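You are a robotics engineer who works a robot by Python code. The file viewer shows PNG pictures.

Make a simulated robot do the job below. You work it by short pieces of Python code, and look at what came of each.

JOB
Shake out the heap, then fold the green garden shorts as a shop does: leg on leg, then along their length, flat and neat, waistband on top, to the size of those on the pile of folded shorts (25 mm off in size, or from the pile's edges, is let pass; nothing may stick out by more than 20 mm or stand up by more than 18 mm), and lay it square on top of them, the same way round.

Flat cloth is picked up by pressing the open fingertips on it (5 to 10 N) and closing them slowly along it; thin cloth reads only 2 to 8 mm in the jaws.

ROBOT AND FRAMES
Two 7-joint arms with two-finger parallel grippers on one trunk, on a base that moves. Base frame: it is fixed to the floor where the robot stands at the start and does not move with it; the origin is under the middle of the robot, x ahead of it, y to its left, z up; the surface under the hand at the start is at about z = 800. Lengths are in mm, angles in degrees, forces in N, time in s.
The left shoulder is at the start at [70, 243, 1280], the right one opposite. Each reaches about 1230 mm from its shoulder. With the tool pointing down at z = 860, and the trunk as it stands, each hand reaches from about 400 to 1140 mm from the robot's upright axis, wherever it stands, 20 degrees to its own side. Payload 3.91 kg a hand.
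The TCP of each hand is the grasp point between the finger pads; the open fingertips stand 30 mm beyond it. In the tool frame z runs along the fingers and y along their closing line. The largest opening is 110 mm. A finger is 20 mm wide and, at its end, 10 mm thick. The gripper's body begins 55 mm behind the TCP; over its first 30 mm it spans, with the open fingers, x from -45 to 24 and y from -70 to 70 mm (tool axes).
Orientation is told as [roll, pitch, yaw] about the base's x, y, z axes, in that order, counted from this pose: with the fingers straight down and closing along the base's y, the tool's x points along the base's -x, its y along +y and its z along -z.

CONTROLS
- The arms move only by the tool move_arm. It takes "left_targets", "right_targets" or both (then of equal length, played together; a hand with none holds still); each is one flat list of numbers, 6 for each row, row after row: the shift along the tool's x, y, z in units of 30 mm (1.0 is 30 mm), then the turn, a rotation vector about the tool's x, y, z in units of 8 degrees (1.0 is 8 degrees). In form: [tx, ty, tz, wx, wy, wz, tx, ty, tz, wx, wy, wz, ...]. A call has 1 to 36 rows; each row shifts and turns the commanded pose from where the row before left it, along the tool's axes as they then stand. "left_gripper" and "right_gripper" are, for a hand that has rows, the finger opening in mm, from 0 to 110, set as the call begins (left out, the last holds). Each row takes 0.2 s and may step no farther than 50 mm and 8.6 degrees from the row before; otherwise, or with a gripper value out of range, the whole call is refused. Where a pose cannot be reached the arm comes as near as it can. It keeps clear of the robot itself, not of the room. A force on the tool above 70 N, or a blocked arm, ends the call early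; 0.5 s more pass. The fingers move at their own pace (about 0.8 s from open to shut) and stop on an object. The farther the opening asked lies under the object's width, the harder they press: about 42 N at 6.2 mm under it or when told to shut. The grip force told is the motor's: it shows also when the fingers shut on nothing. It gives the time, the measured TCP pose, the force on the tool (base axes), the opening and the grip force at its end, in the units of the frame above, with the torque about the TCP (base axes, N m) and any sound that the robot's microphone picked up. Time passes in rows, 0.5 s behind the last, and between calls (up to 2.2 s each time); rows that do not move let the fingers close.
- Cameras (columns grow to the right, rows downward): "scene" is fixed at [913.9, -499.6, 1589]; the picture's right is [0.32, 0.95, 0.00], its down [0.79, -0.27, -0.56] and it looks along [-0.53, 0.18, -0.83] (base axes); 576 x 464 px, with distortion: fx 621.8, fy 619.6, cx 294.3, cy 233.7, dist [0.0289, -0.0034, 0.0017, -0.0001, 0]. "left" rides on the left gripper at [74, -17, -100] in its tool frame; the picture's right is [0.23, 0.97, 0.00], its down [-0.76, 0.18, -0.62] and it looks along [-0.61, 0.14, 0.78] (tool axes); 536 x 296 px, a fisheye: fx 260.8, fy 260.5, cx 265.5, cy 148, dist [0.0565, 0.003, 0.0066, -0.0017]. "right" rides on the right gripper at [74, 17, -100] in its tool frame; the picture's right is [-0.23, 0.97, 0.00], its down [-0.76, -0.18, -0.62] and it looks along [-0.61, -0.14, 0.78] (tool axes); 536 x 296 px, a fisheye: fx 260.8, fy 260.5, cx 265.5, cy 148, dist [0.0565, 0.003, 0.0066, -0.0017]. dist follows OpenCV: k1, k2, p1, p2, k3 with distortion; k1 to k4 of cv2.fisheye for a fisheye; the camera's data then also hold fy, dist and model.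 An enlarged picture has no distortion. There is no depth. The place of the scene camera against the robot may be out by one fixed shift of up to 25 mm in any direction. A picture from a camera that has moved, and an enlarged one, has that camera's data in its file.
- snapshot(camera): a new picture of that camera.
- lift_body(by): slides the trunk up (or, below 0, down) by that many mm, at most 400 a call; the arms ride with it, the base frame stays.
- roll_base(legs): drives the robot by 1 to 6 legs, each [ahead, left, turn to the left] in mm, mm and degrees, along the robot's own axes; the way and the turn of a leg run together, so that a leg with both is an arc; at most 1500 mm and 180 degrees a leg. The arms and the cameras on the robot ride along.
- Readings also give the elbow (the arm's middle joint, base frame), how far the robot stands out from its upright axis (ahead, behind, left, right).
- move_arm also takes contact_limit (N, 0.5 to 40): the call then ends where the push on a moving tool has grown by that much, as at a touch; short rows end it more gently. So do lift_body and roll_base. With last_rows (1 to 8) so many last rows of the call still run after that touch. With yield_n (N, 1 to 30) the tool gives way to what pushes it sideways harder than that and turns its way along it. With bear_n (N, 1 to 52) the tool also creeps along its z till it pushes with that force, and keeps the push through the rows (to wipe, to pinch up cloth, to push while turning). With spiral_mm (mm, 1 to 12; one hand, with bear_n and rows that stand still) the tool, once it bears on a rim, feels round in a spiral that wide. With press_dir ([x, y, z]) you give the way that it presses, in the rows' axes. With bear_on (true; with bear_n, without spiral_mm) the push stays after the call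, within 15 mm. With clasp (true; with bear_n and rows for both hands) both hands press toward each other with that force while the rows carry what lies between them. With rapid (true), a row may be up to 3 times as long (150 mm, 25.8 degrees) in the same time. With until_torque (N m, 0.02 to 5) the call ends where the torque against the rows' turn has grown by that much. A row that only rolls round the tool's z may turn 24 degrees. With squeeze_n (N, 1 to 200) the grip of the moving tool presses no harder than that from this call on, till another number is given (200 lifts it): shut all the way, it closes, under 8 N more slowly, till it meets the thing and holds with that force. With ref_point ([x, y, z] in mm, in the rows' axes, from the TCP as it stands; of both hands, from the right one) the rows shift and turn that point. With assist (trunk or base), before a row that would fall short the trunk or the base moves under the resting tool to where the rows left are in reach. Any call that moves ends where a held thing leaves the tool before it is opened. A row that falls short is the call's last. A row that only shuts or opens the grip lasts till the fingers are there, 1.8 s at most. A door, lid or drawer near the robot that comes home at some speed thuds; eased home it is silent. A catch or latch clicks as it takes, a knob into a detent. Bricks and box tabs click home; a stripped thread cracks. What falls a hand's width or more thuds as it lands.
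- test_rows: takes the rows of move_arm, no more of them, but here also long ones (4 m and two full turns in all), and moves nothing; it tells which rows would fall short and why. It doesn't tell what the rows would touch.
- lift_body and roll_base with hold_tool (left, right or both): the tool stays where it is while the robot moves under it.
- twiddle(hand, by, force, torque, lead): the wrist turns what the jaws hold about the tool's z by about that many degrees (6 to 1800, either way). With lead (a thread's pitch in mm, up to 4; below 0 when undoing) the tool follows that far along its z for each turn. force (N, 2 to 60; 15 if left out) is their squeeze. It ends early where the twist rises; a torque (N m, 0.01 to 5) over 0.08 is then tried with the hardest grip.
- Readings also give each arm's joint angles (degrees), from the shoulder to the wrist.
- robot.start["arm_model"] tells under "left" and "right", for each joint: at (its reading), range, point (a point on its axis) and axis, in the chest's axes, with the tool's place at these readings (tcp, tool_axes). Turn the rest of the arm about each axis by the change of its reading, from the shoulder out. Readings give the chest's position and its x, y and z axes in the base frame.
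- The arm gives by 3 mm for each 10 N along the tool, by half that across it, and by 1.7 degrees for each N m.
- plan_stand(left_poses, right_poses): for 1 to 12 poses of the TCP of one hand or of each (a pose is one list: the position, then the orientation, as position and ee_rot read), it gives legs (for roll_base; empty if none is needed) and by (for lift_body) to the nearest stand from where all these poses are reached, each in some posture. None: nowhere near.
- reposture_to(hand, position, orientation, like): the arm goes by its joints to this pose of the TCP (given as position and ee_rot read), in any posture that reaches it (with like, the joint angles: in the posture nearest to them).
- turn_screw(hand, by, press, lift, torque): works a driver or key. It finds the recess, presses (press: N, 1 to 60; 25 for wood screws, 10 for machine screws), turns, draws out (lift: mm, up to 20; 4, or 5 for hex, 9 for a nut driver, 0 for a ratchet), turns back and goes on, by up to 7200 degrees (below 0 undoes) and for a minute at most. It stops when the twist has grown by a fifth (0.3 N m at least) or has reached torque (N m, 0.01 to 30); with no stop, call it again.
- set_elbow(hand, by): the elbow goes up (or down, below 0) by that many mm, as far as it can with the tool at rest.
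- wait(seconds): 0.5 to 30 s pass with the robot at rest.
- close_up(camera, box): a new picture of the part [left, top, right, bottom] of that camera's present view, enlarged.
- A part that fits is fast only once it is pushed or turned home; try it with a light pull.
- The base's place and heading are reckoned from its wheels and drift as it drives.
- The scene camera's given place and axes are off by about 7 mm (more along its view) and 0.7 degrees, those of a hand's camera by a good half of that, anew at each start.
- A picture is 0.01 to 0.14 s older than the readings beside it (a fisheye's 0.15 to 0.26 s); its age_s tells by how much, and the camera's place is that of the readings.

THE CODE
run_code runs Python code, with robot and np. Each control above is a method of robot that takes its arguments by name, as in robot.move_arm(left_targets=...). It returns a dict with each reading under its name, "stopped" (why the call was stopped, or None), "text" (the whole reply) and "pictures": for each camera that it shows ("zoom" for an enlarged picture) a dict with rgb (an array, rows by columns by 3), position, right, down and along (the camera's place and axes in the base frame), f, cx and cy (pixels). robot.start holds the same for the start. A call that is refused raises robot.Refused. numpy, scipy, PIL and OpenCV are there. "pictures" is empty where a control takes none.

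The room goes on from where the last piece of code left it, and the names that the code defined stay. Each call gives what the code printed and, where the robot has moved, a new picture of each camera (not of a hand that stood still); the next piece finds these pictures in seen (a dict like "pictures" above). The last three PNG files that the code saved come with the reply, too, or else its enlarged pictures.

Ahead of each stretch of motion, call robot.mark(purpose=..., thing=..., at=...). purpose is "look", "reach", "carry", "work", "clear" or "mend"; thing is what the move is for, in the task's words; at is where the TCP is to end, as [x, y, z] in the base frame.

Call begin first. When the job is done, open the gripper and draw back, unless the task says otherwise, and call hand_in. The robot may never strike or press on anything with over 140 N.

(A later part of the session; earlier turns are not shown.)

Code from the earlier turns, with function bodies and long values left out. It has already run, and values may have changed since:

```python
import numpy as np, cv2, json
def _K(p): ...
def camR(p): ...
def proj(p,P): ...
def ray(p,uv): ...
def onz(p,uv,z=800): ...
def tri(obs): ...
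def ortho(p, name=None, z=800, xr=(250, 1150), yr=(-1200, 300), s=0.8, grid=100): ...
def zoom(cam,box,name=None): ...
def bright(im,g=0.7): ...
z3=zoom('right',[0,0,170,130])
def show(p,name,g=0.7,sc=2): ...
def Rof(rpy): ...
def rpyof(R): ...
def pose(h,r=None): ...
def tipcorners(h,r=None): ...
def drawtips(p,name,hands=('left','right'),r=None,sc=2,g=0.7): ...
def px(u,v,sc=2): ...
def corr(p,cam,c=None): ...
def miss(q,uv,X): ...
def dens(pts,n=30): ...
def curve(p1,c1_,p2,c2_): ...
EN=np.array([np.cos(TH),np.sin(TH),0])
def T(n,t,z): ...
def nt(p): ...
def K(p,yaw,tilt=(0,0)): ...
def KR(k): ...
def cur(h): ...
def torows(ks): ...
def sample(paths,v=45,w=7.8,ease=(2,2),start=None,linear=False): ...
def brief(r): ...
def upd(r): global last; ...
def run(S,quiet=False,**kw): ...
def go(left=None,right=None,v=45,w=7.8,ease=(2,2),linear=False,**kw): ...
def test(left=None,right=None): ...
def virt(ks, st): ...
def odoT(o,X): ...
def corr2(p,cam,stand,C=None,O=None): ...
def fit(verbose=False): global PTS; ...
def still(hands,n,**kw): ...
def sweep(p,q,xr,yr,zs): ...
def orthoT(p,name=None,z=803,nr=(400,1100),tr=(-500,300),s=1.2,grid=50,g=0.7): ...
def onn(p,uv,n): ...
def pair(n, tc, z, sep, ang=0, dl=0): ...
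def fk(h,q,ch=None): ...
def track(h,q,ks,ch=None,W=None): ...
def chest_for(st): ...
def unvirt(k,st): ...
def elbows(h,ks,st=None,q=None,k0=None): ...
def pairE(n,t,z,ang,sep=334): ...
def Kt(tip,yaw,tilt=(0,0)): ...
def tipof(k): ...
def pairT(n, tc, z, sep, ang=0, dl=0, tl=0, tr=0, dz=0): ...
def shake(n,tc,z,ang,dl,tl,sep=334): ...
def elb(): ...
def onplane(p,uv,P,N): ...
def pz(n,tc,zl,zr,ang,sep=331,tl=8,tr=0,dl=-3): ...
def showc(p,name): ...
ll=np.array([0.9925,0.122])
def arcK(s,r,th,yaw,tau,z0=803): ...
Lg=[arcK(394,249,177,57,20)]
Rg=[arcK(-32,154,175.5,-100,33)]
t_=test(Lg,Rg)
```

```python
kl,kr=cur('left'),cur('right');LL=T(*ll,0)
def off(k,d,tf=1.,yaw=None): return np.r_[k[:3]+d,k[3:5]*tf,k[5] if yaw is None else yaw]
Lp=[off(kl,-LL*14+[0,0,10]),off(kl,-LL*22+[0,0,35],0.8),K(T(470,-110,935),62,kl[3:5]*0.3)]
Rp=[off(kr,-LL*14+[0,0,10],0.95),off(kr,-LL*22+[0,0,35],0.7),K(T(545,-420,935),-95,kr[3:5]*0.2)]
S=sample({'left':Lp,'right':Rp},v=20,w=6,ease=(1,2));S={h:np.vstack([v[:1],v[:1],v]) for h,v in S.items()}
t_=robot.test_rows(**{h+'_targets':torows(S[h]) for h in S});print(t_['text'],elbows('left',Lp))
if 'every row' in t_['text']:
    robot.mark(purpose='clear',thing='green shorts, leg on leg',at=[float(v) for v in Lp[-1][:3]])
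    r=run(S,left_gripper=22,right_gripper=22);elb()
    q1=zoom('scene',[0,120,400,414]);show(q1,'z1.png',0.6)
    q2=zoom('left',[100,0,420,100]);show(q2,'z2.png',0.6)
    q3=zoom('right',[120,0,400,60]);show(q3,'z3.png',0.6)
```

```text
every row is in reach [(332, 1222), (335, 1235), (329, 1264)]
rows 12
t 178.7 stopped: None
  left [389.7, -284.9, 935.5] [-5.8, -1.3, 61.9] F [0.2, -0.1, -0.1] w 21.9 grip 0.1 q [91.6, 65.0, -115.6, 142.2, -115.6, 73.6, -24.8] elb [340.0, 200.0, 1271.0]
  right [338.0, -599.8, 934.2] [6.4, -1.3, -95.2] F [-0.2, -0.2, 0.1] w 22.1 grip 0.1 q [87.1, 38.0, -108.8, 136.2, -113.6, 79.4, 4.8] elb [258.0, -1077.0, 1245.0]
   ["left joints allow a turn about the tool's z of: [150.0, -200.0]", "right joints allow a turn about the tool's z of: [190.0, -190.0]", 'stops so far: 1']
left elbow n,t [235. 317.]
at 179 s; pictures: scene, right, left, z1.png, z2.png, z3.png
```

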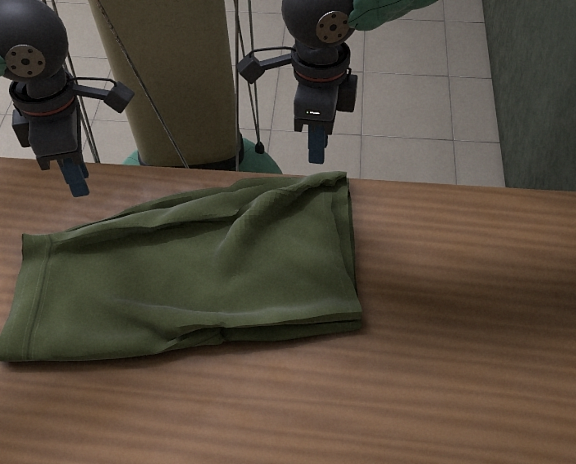

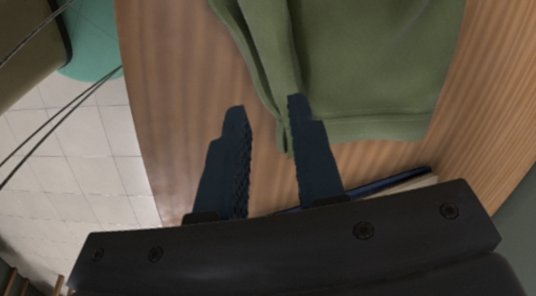

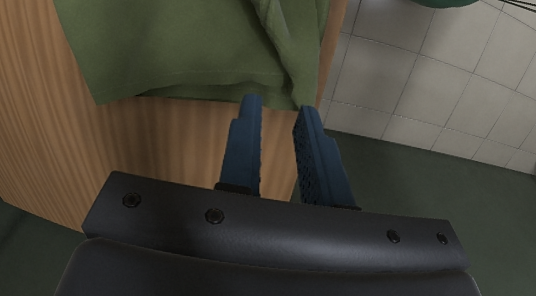

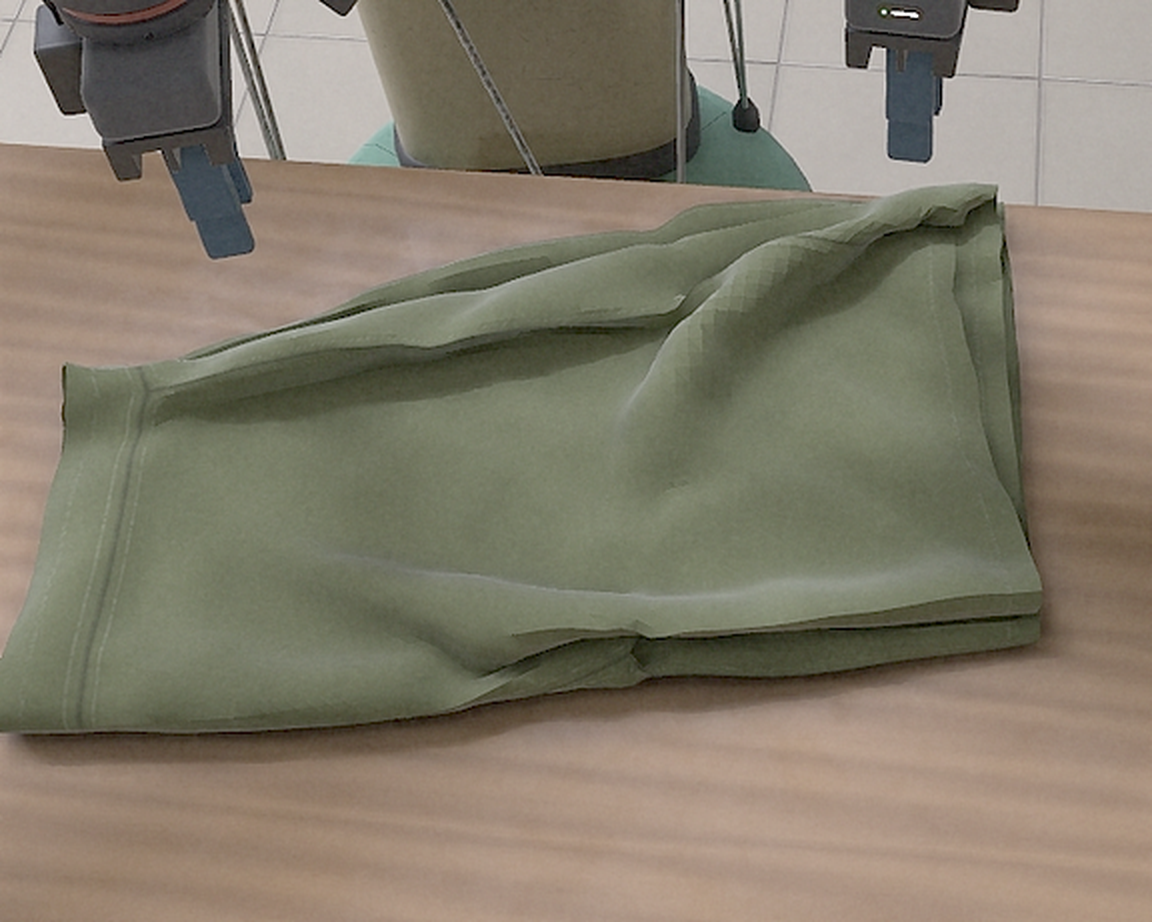

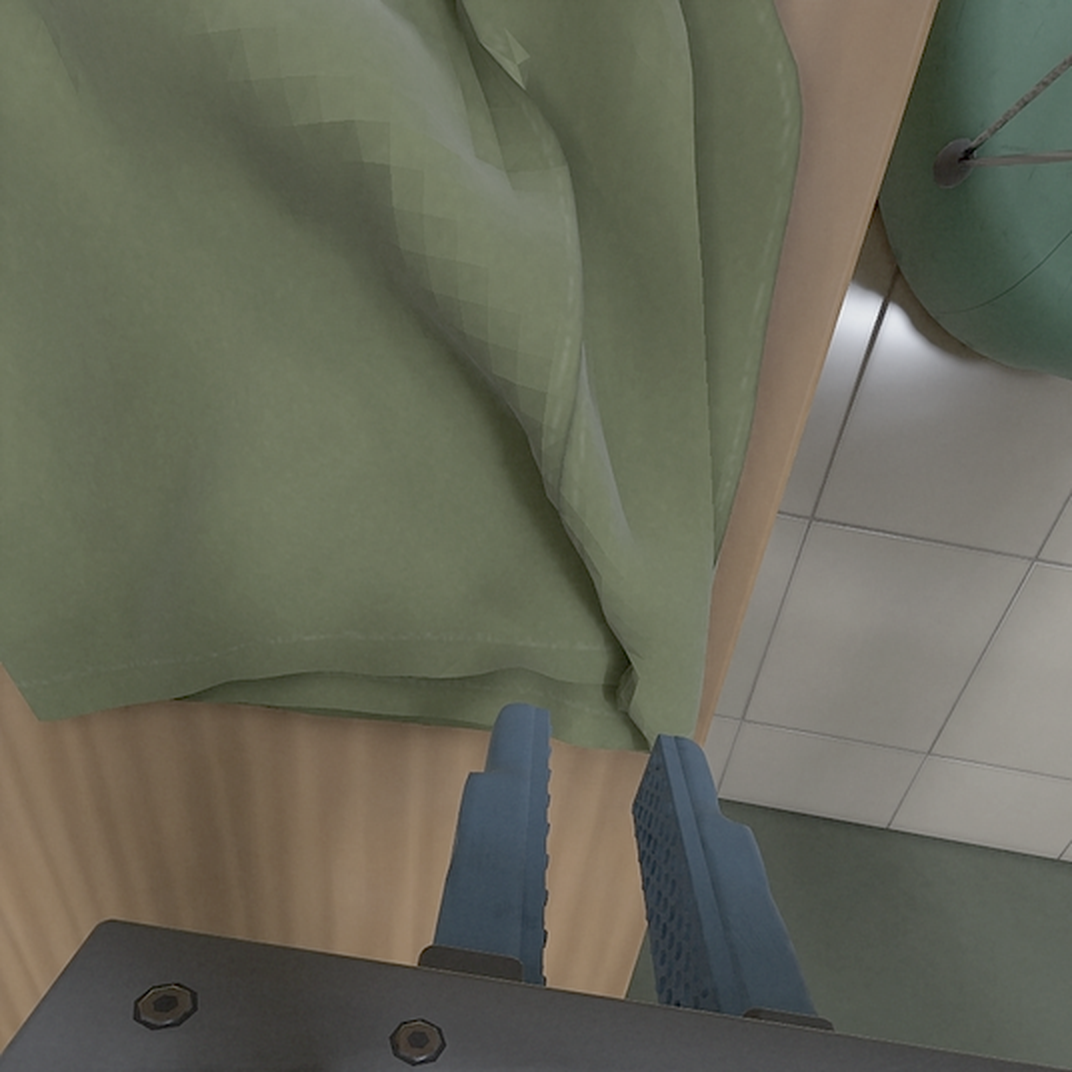

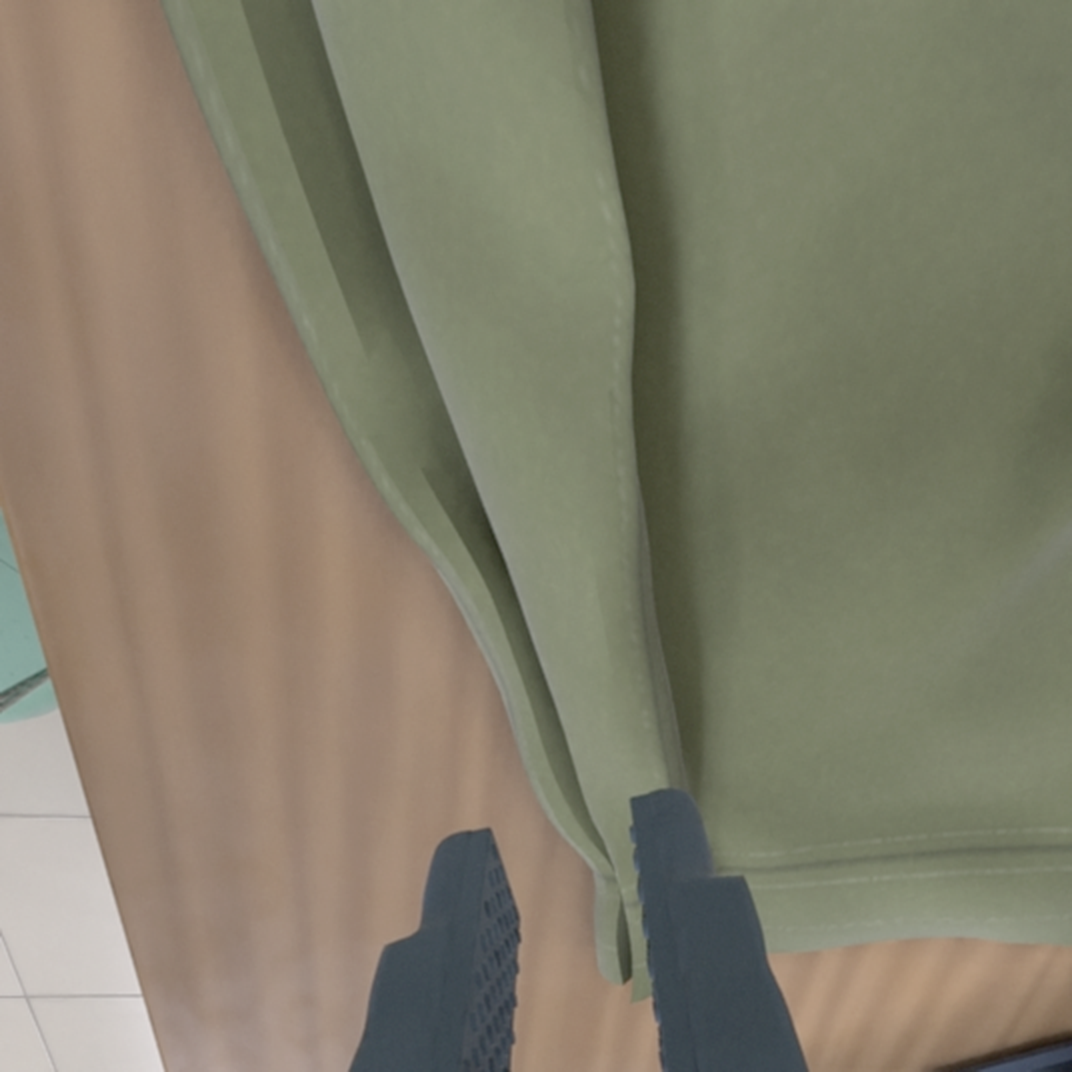

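```python
s=robot.snapshot(camera='scene')
show(s['pictures']['scene'],'a0.png')
l=robot.snapshot(camera='left'); show(l['pictures']['left'],'a1.png')
r=robot.snapshot(camera='right'); show(r['pictures']['right'],'a2.png')
```

```text
at 179 s; pictures: a0.png, a1.png, a2.png
```

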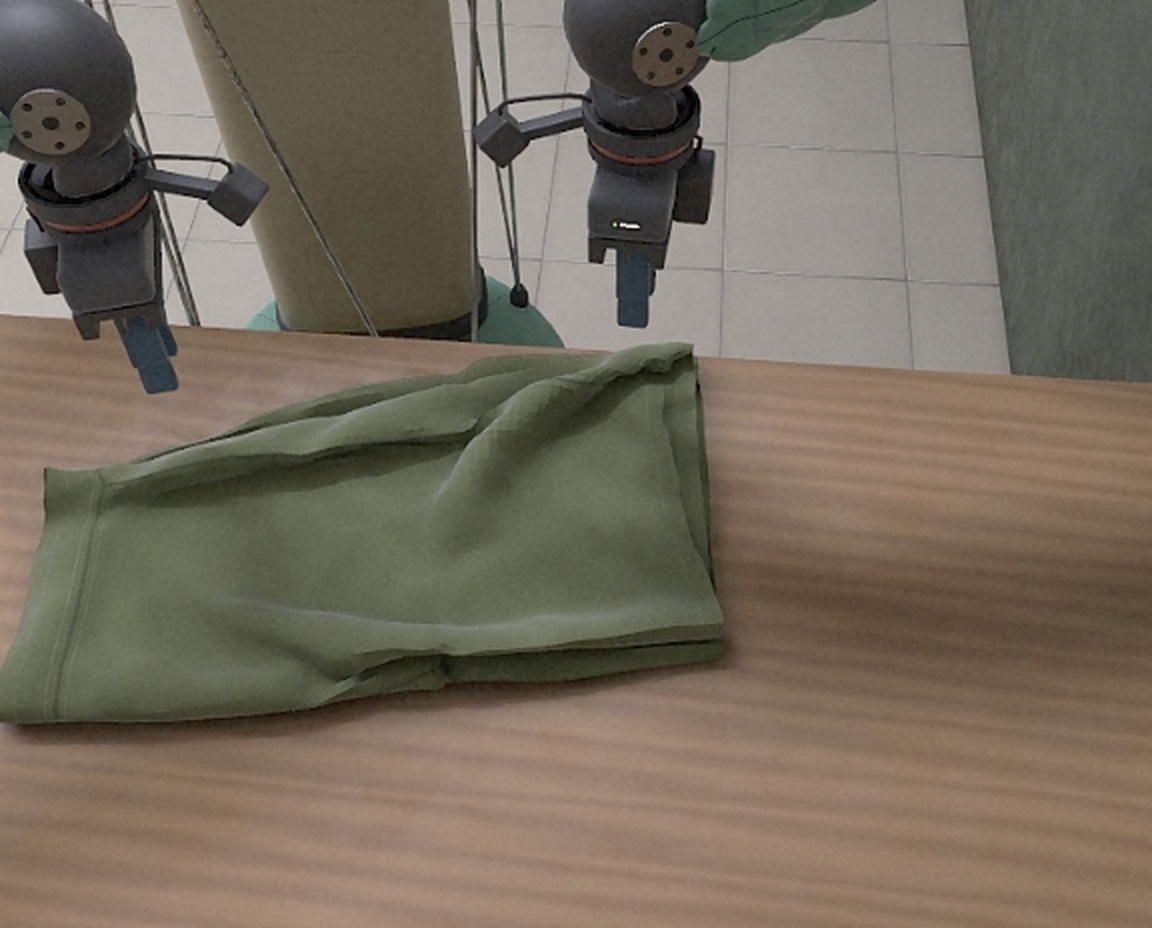

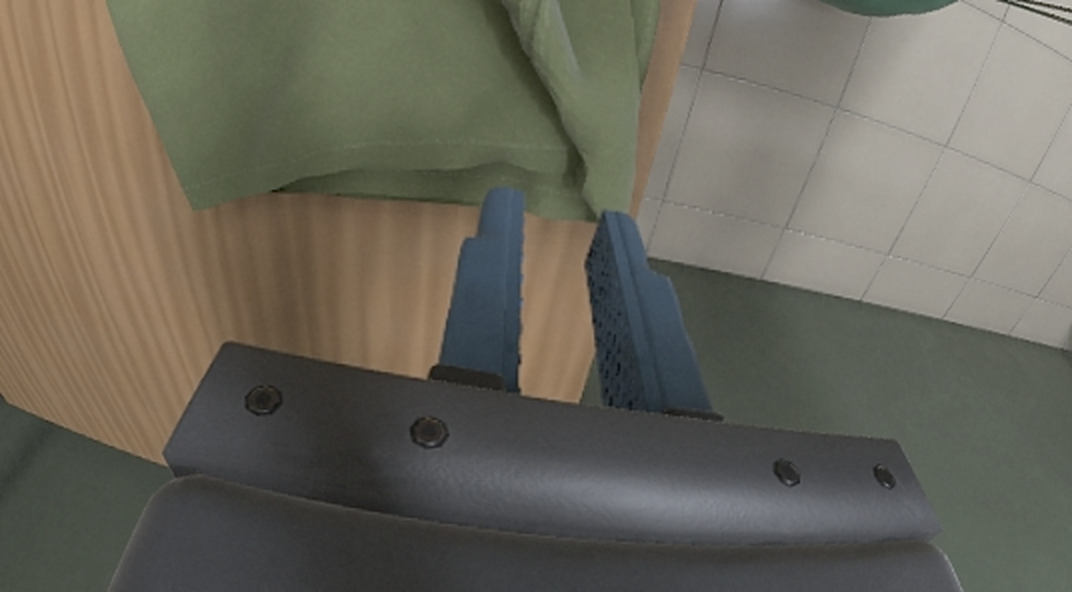

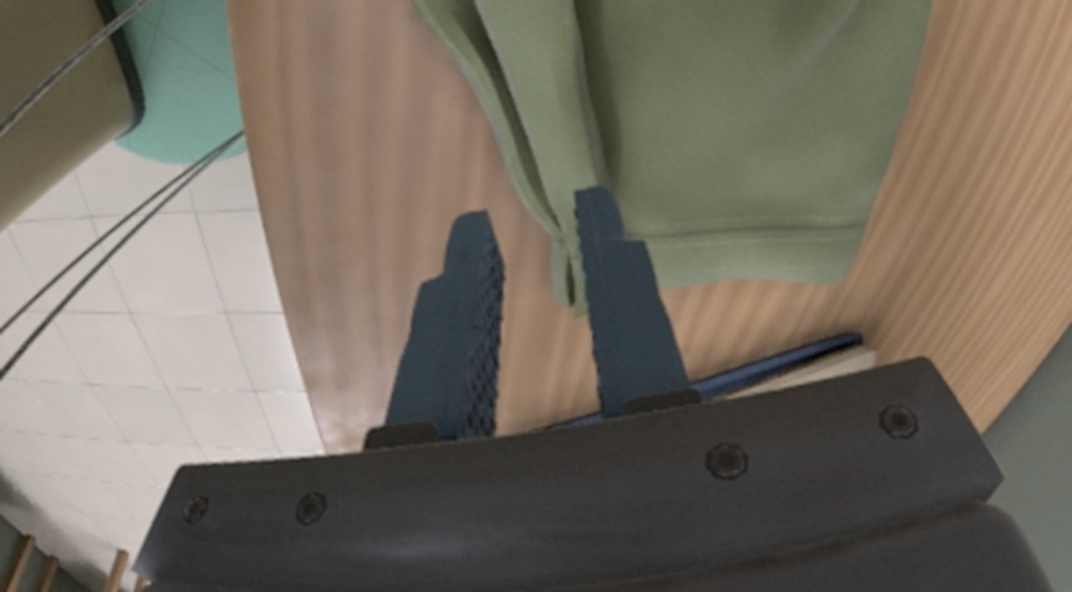

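```python
z1=zoom('scene',(10,120,200,310)); z2=zoom('scene',(190,120,380,310))
show(z1,'a0.png',g=0.6,sc=2); show(z2,'a1.png',g=0.6,sc=2)
print(z1['rgb'].shape)
orthoT(corr(s['pictures']['scene'],'scene'),'a2.png',z=812,nr=(400,800),tr=(-560,20),s=2)
```

```text
(461, 576, 3)
at 179 s; pictures: a0.png, a1.png, a2.png
```

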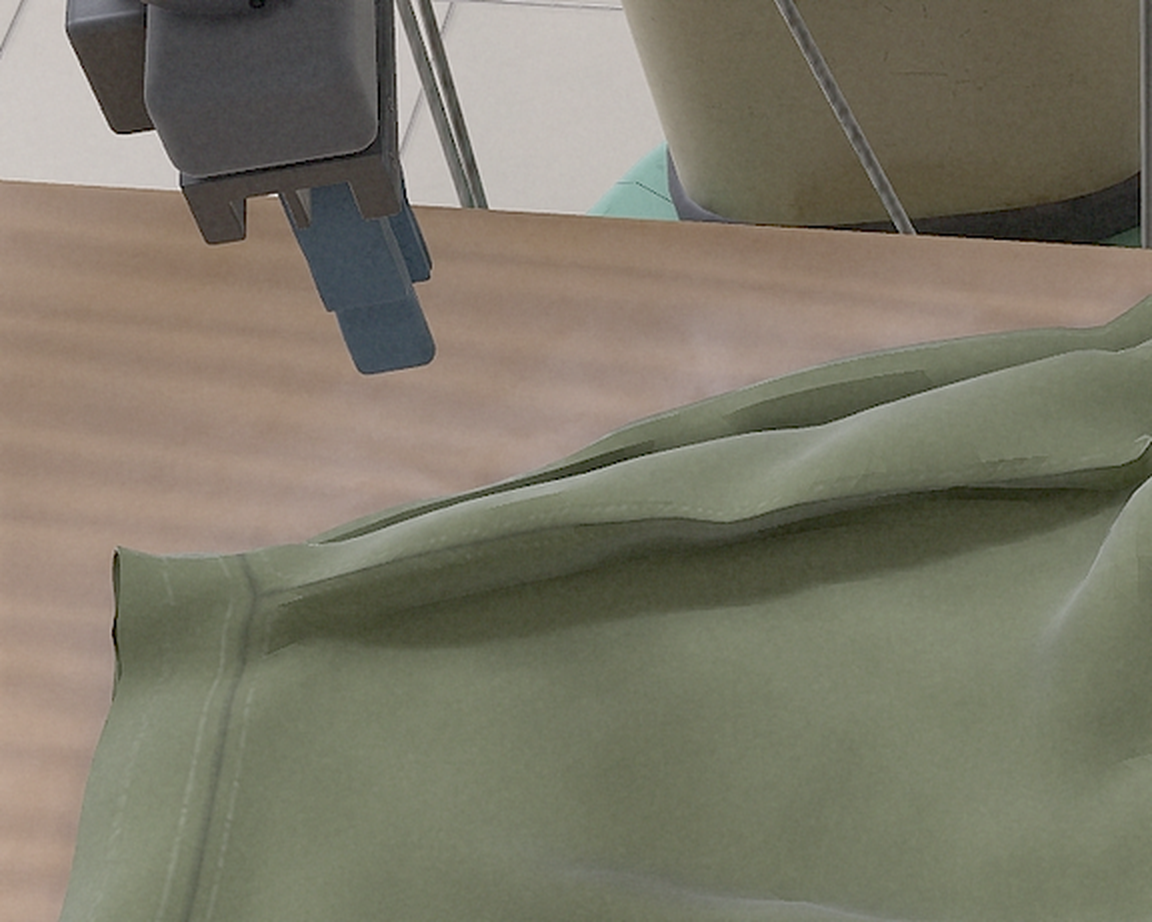

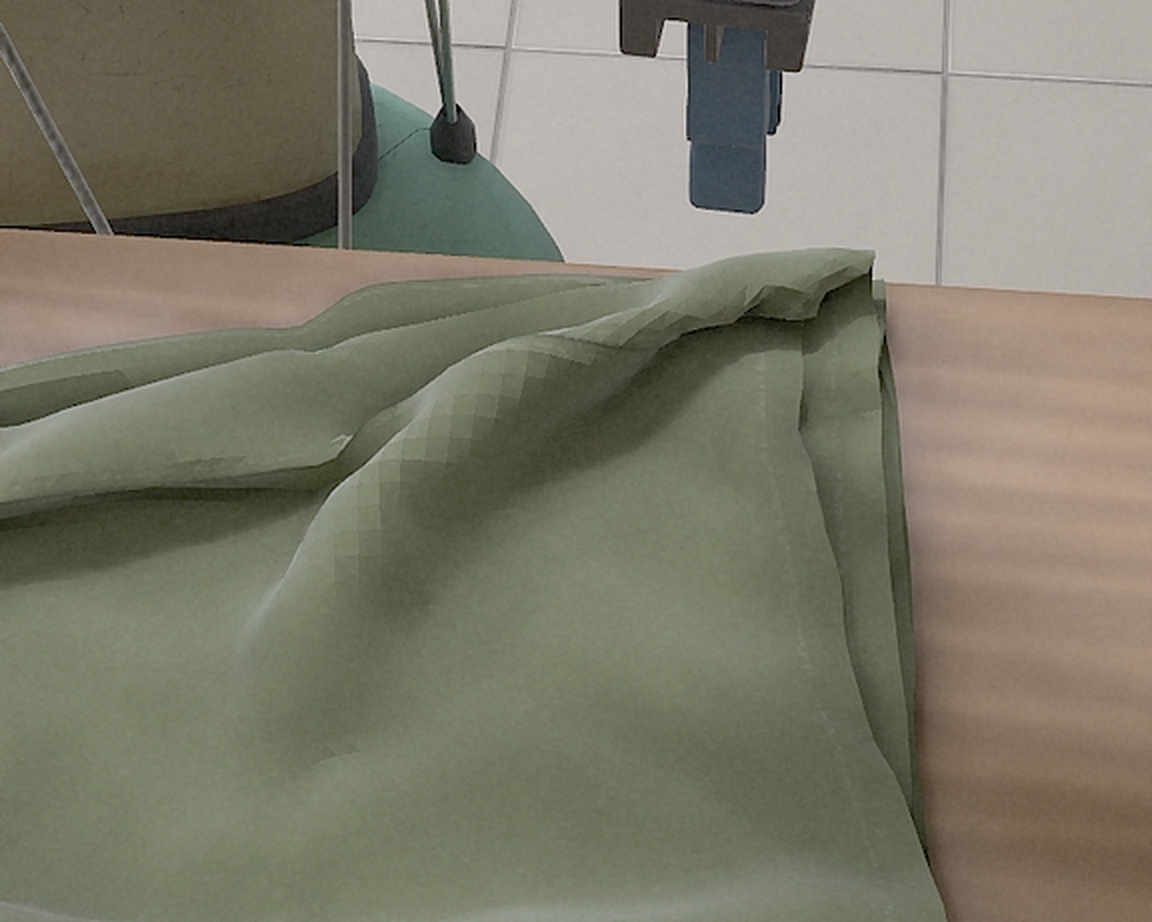

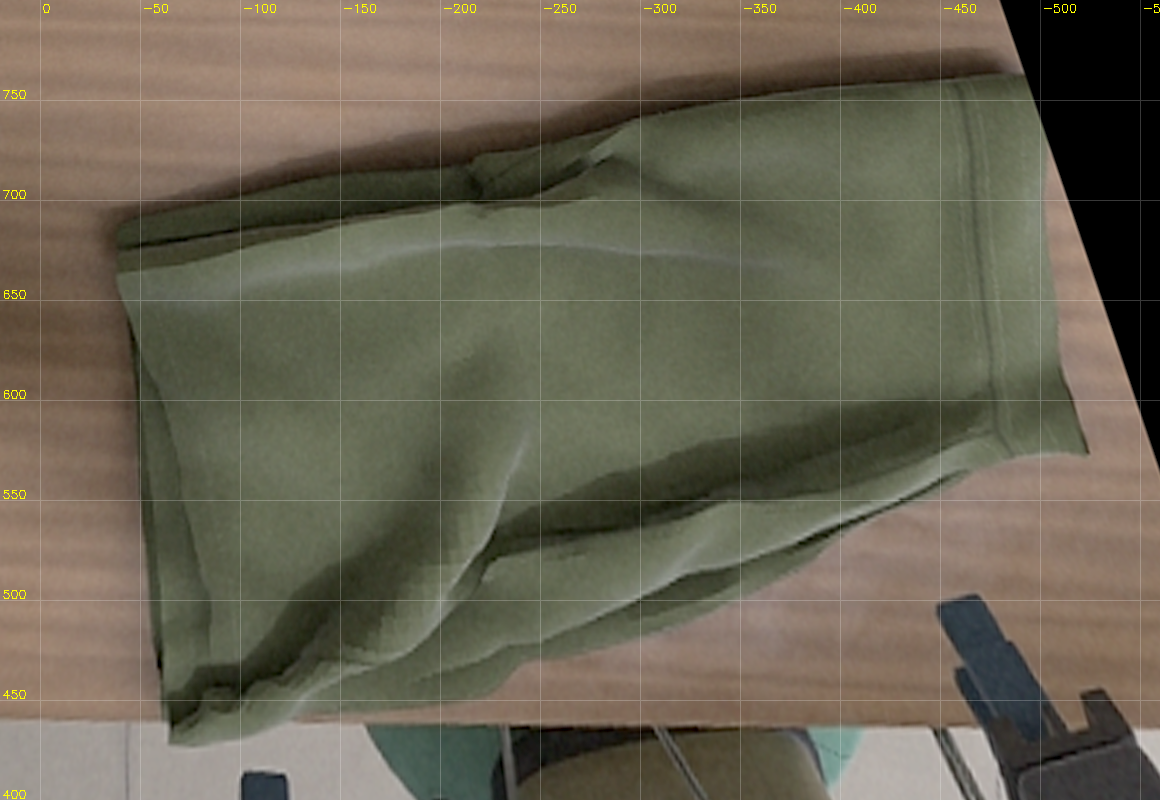

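```python
zl=zoom('left',(215,-30,355,110)); showc(zl,'a0.png')
zr=zoom('right',(190,-30,350,130)); showc(zr,'a1.png')
z3=zoom('scene',(270,150,366,227)); showc(z3,'a2.png')
am=robot.start['arm_model']
print({h:[j['range'] for j in (am[h]['joints'] if isinstance(am[h],dict) and 'joints' in am[h] else am[h])] for h in('left','right')} if True else '')
```

```text
Traceback (most recent call last):
  File "code89", line 1, in <module>
    zl=zoom('left',(215,-30,355,110)); showc(zl,'a0.png')
  File "code3", line 3, in zoom
    r=robot.close_up(camera=cam,box=list(box)); p=r['pictures']['zoom']
Refused: -30 is not a number from 0 to 296
at 179 s; pictures: none, as the robot has not moved
```

```python
zl=zoom('left',(215,0,355,120)); showc(zl,'a0.png')
zr=zoom('right',(190,0,350,150)); showc(zr,'a1.png')
z3=zoom('scene',(270,150,366,227)); showc(z3,'a2.png')
am=robot.start['arm_model']
print(str(am['right'])[:1500])
```

```text
{'at': [51.66, 101.0, -52.02, 125.76, -84.71, 86.07, -153.09], 'range': [[-66.0, 170.0], [-23.0, 147.0], [-147.0, 147.0], [2.0, 144.0], [-164.0, 164.0], [-115.0, 115.0], [-172.0, 172.0]], 'point': [[62.3, -149.4, 1.9], [62.3, -236.0, 2.3], [37.9, -395.2, 22.2], [17.7, -772.1, 68.8], [176.8, -732.8, 62.5], [478.9, -579.6, 40.9], [479.4, -580.1, -14.1]], 'axis': [[0.0, -1.0, 0.0051], [-0.6155, -0.004, -0.7881], [-0.1503, -0.981, 0.1224], [0.0091, 0.1224, 0.9924], [0.8901, 0.4514, -0.0638], [-0.453, 0.8914, -0.0129], [0.0101, -0.0093, -0.9999]], 'slides': [False, False, False, False, False, False, False], 'tcp': [480.8, -581.4, -149.1], 'tool_axes': [[-0.9999, -0.0006, -0.0101], [-0.0005, 1.0, -0.0094], [0.0101, -0.0093, -0.9999]]}
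at 179 s; pictures: a0.png, a1.png, a2.png
```

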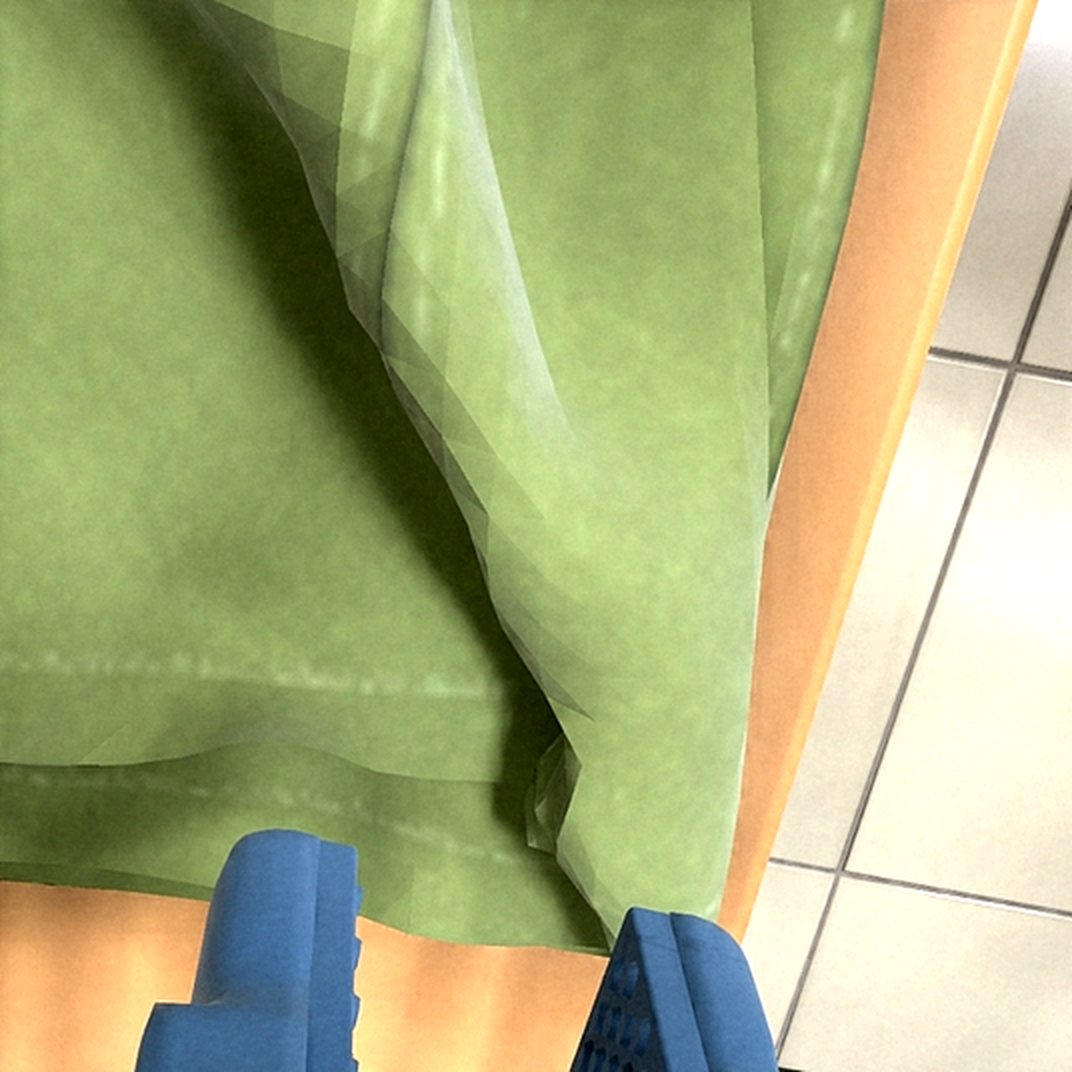

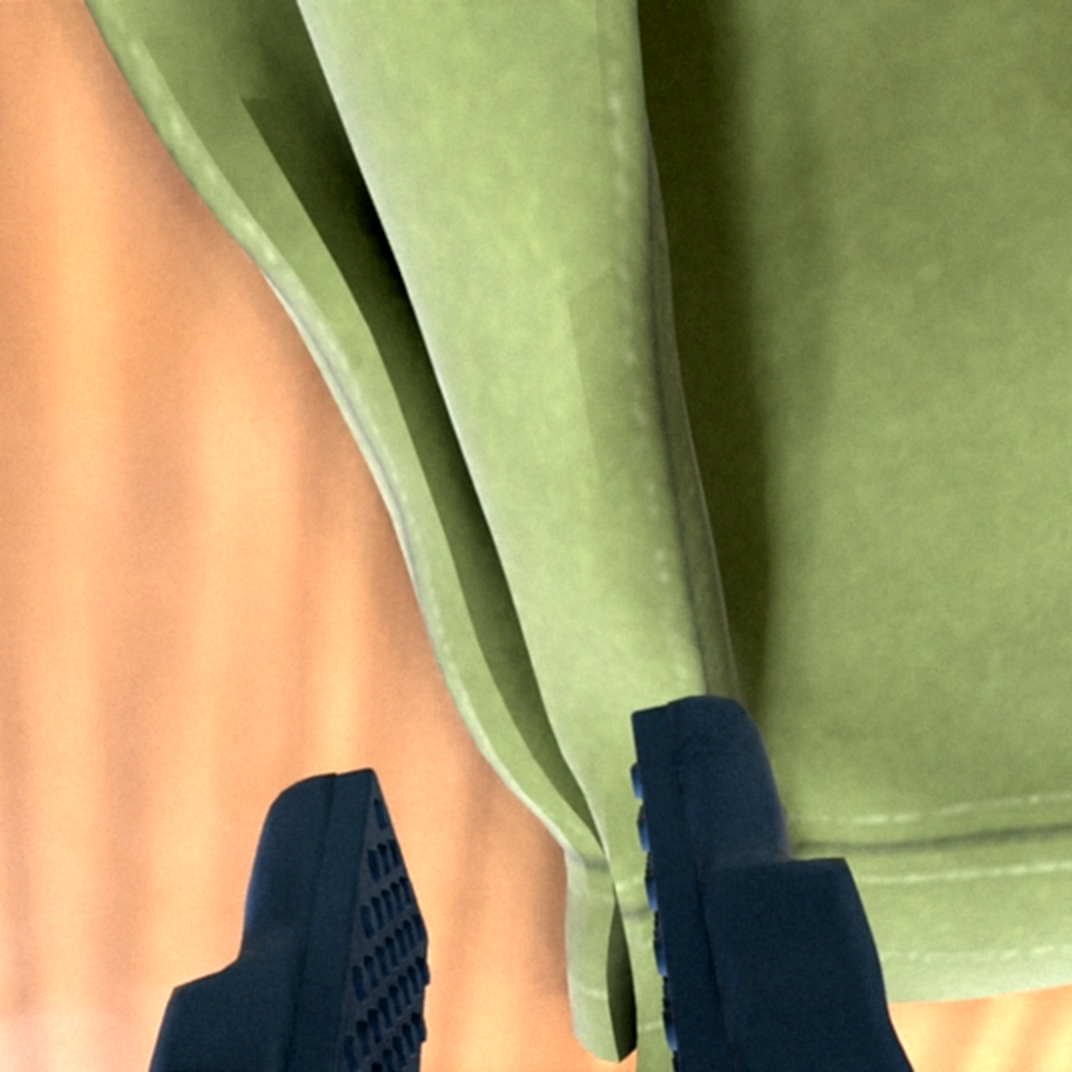

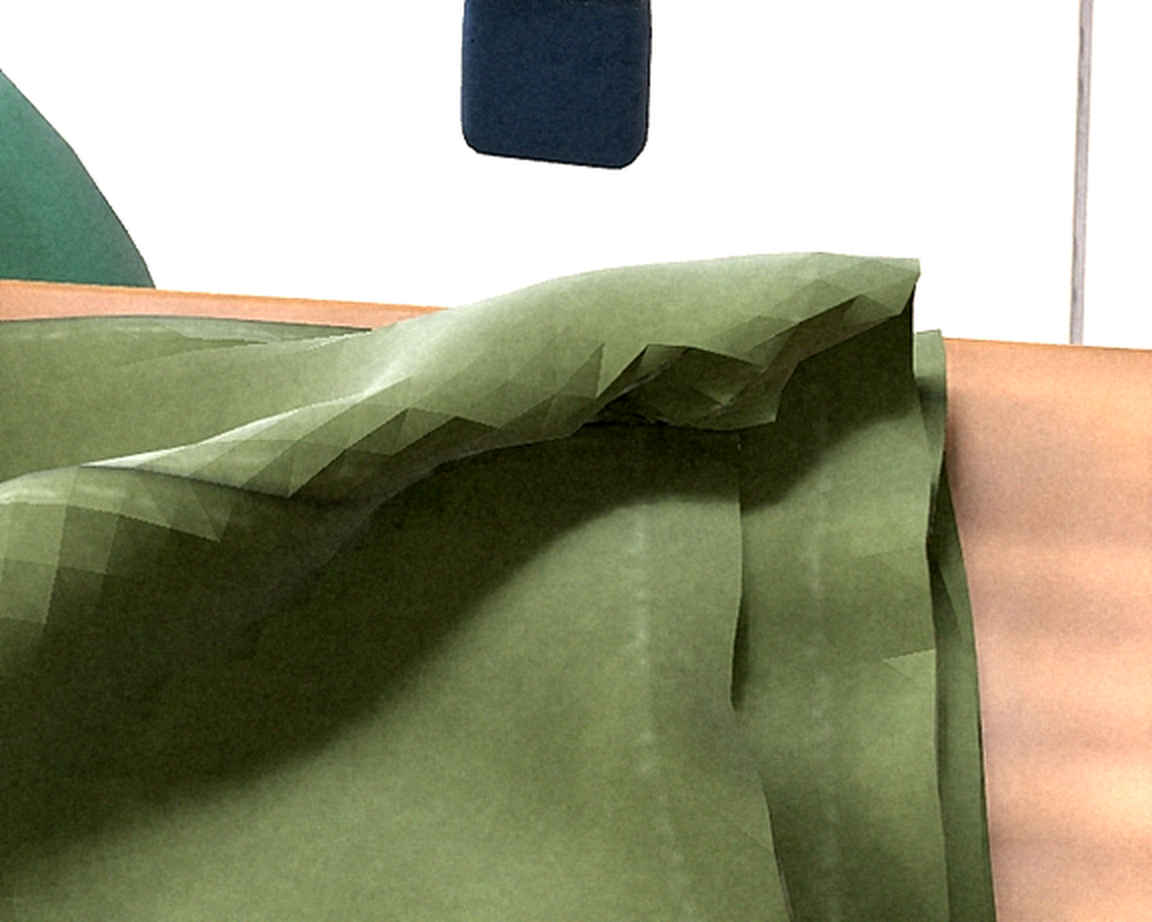

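```python
def lean(deg,dirv):
    # tilt vector so that the fingertips point toward horizontal direction dirv (base xy)
    d=np.r_[dirv[:2],0.];d/=np.linalg.norm(d);ax=np.cross([0,0,-1.],d);return ax[:2]*deg
print(KR(K([0,0,0],0,lean(20,-EN)))[:,2], -EN)
Rpre=[Kt(T(572,-330,875),-160,lean(5,-EN)),Kt(T(572,-292,848),-188,lean(5,-EN))]
Lpre=[Kt(T(505,-112,880),30,lean(5,-EN)),Kt(T(528,-122,848),-5,lean(5,-EN))]
Rdn=[Kt(T(572,-292,808),-188,lean(5,-EN))];Ldn=[Kt(T(528,-122,808),-5,lean(5,-EN))]
Rsw=[Kt(T(520,-300,808),-188,lean(6,-EN)),Kt(T(465,-308,808),-188,lean(8,-EN))]
Lsw=[Kt(T(470,-112,808),-12,lean(6,-EN)),Kt(T(405,-100,808),-20,lean(8,-EN))]
test(left=Lpre+Ldn+Lsw,right=Rpre+Rdn+Rsw)
print(elbows('left',Lpre+Ldn+Lsw))
```

```text
[-0.3148312   0.13363792 -0.93969262] [-0.92050485  0.39073113 -0.        ]
every row is in reach
[(315, 1273), (295, 1268), (277, 1248), (296, 1249), (314, 1248)]
at 179 s; pictures: scene
```

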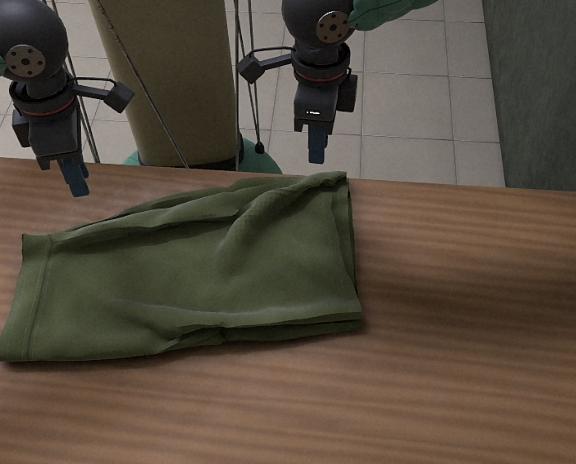

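```python
Rpre=[Kt(T(568,-345,878),-160,lean(5,-EN)),Kt(T(576,-302,848),-188,lean(5,-EN))]
Lpre=[Kt(T(505,-110,880),25,lean(5,-EN)),Kt(T(528,-118,848),-5,lean(5,-EN))]
robot.mark(purpose='mend',thing='rolled side seam of the green shorts',at=[float(v) for v in Rpre[-1][:3]])
go(left=Lpre,right=Rpre,left_gripper=45,right_gripper=62)
show(robot.snapshot(camera='left')['pictures']['left'],'a0.png')
show(robot.snapshot(camera='right')['pictures']['right'],'a1.png')
```

```text
rows 15
t 182.1 stopped: None
  left [442.3, -316.1, 877.9] [1.5, 4.4, -4.9] F [0.6, -0.2, -0.4] w 44.8 grip 0.0 q [91.7, 55.3, -119.5, 129.0, -103.8, 69.9, -97.3] elb [404.0, 135.0, 1272.0]
  right [414.6, -503.4, 878.0] [-1.2, -4.8, 172.1] F [-0.3, -0.2, -0.1] w 62.1 grip 0.1 q [75.2, 26.8, -98.8, 118.1, -104.7, 81.7, 88.7] elb [312.0, -993.0, 1147.0]
   ["left joints allow a turn about the tool's z of: [70.0, -270.0]", "right joints allow a turn about the tool's z of: [100.0, -260.0]", 'stops so far: 1']
at 182 s; pictures: scene, right, left, a0.png, a1.png
```

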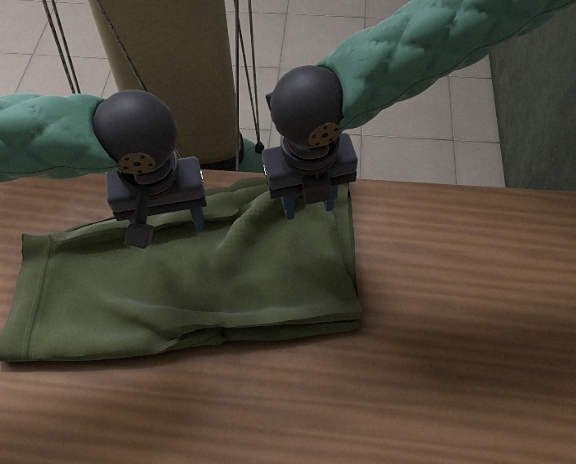

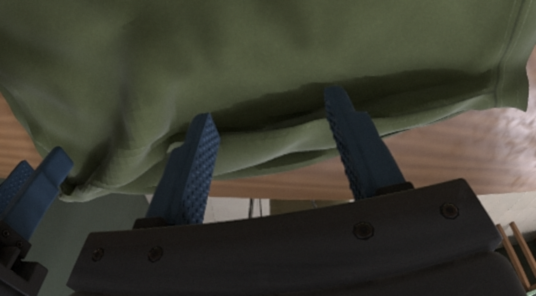

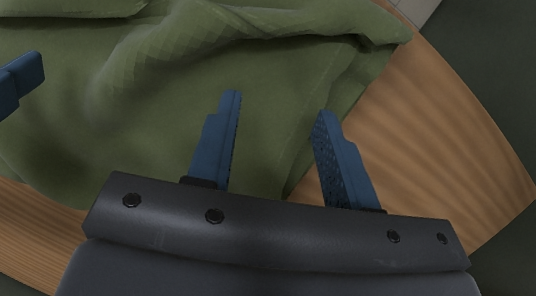

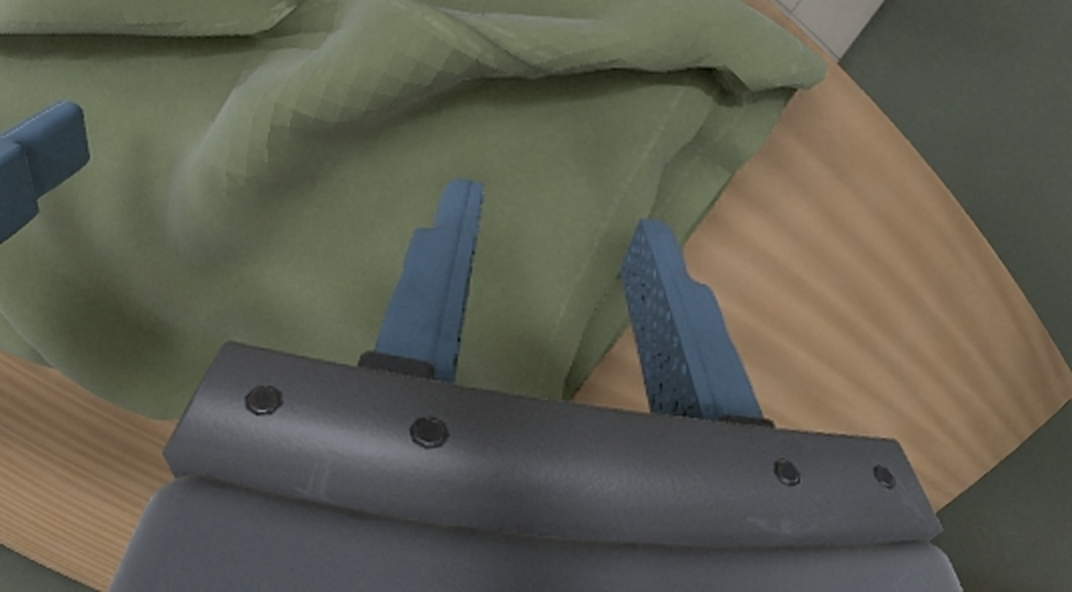

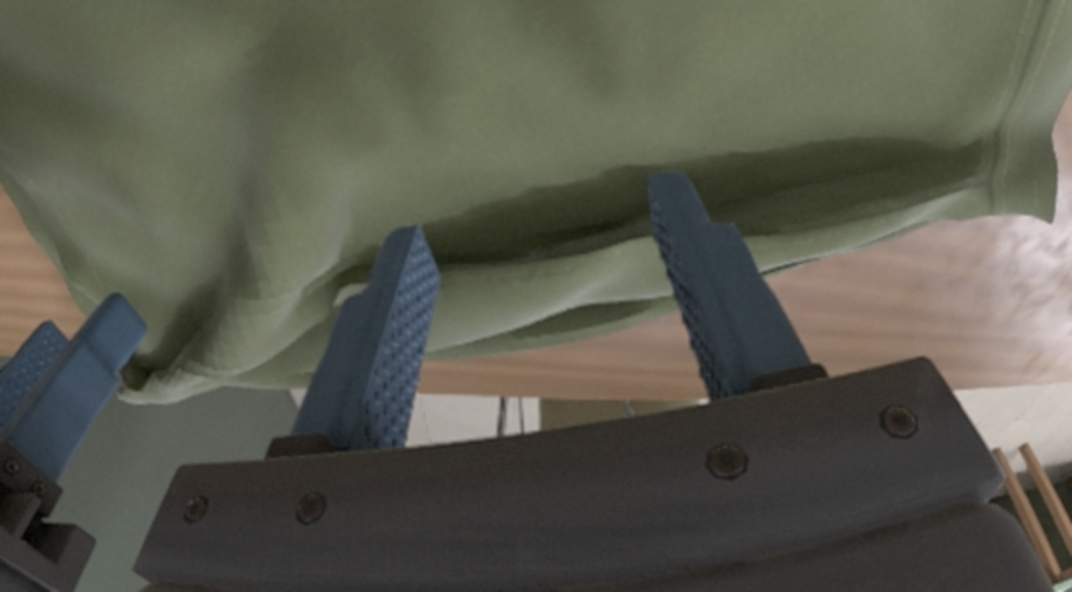

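```python
pl=corr(seen['left'],'left');pr=corr(seen['right'],'right')
X,e=tri([(pl,px(268,33)),(corr(z2,'scene'),px(335,464))]);print(nt(X),X[2],e)
X,e=tri([(pl,px(826,76)),(corr(z2,'scene'),px(874,258))]);print(nt(X),X[2],e)
Rs=[Kt(T(574,-302,815),-188,lean(5,-EN)),Kt(T(562,-303,808),-188,lean(5,-EN)),Kt(T(515,-308,808),-188,lean(6,-EN))]
Ls=[Kt(T(526,-118,815),-5,lean(5,-EN)),Kt(T(514,-117,808),-7,lean(5,-EN)),Kt(T(465,-112,808),-12,lean(6,-EN))]
robot.mark(purpose='mend',thing='rolled side seam of the green shorts',at=[float(v) for v in Rs[-1][:3]])
go(left=Ls,right=Rs,v=10,ease=(1,1))
show(robot.snapshot(camera='left')['pictures']['left'],'a0.png')
show(robot.snapshot(camera='right')['pictures']['right'],'a1.png')
showc(zoom('scene',(10,90,380,386)),'a2.png')
```

```text
[ 524.40182041 -223.46420462] 816.6 [0.2, 0.2]
[442.84604333 -64.60179489] 826.1 [0.8, 0.8]
rows 11
t 184.9 stopped: None
  left [387.6, -285.8, 837.8] [0.9, 6.3, -11.9] F [0.6, -0.2, 0.2] w 44.8 grip 0.1 q [89.3, 57.8, -124.3, 132.7, -109.5, 67.5, -101.7] elb [386.0, 155.0, 1255.0]
  right [356.2, -486.5, 838.0] [-1.8, -5.6, 172.4] F [0.1, -0.1, 0.1] w 62.1 grip 0.0 q [71.4, 26.2, -101.8, 121.8, -109.8, 80.2, 93.9] elb [305.0, -986.0, 1113.0]
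   ["left joints allow a turn about the tool's z of: [70.0, -280.0]", "right joints allow a turn about the tool's z of: [100.0, -270.0]", 'stops so far: 1']
at 185 s; pictures: scene, right, left, a0.png, a1.png, a2.png
```

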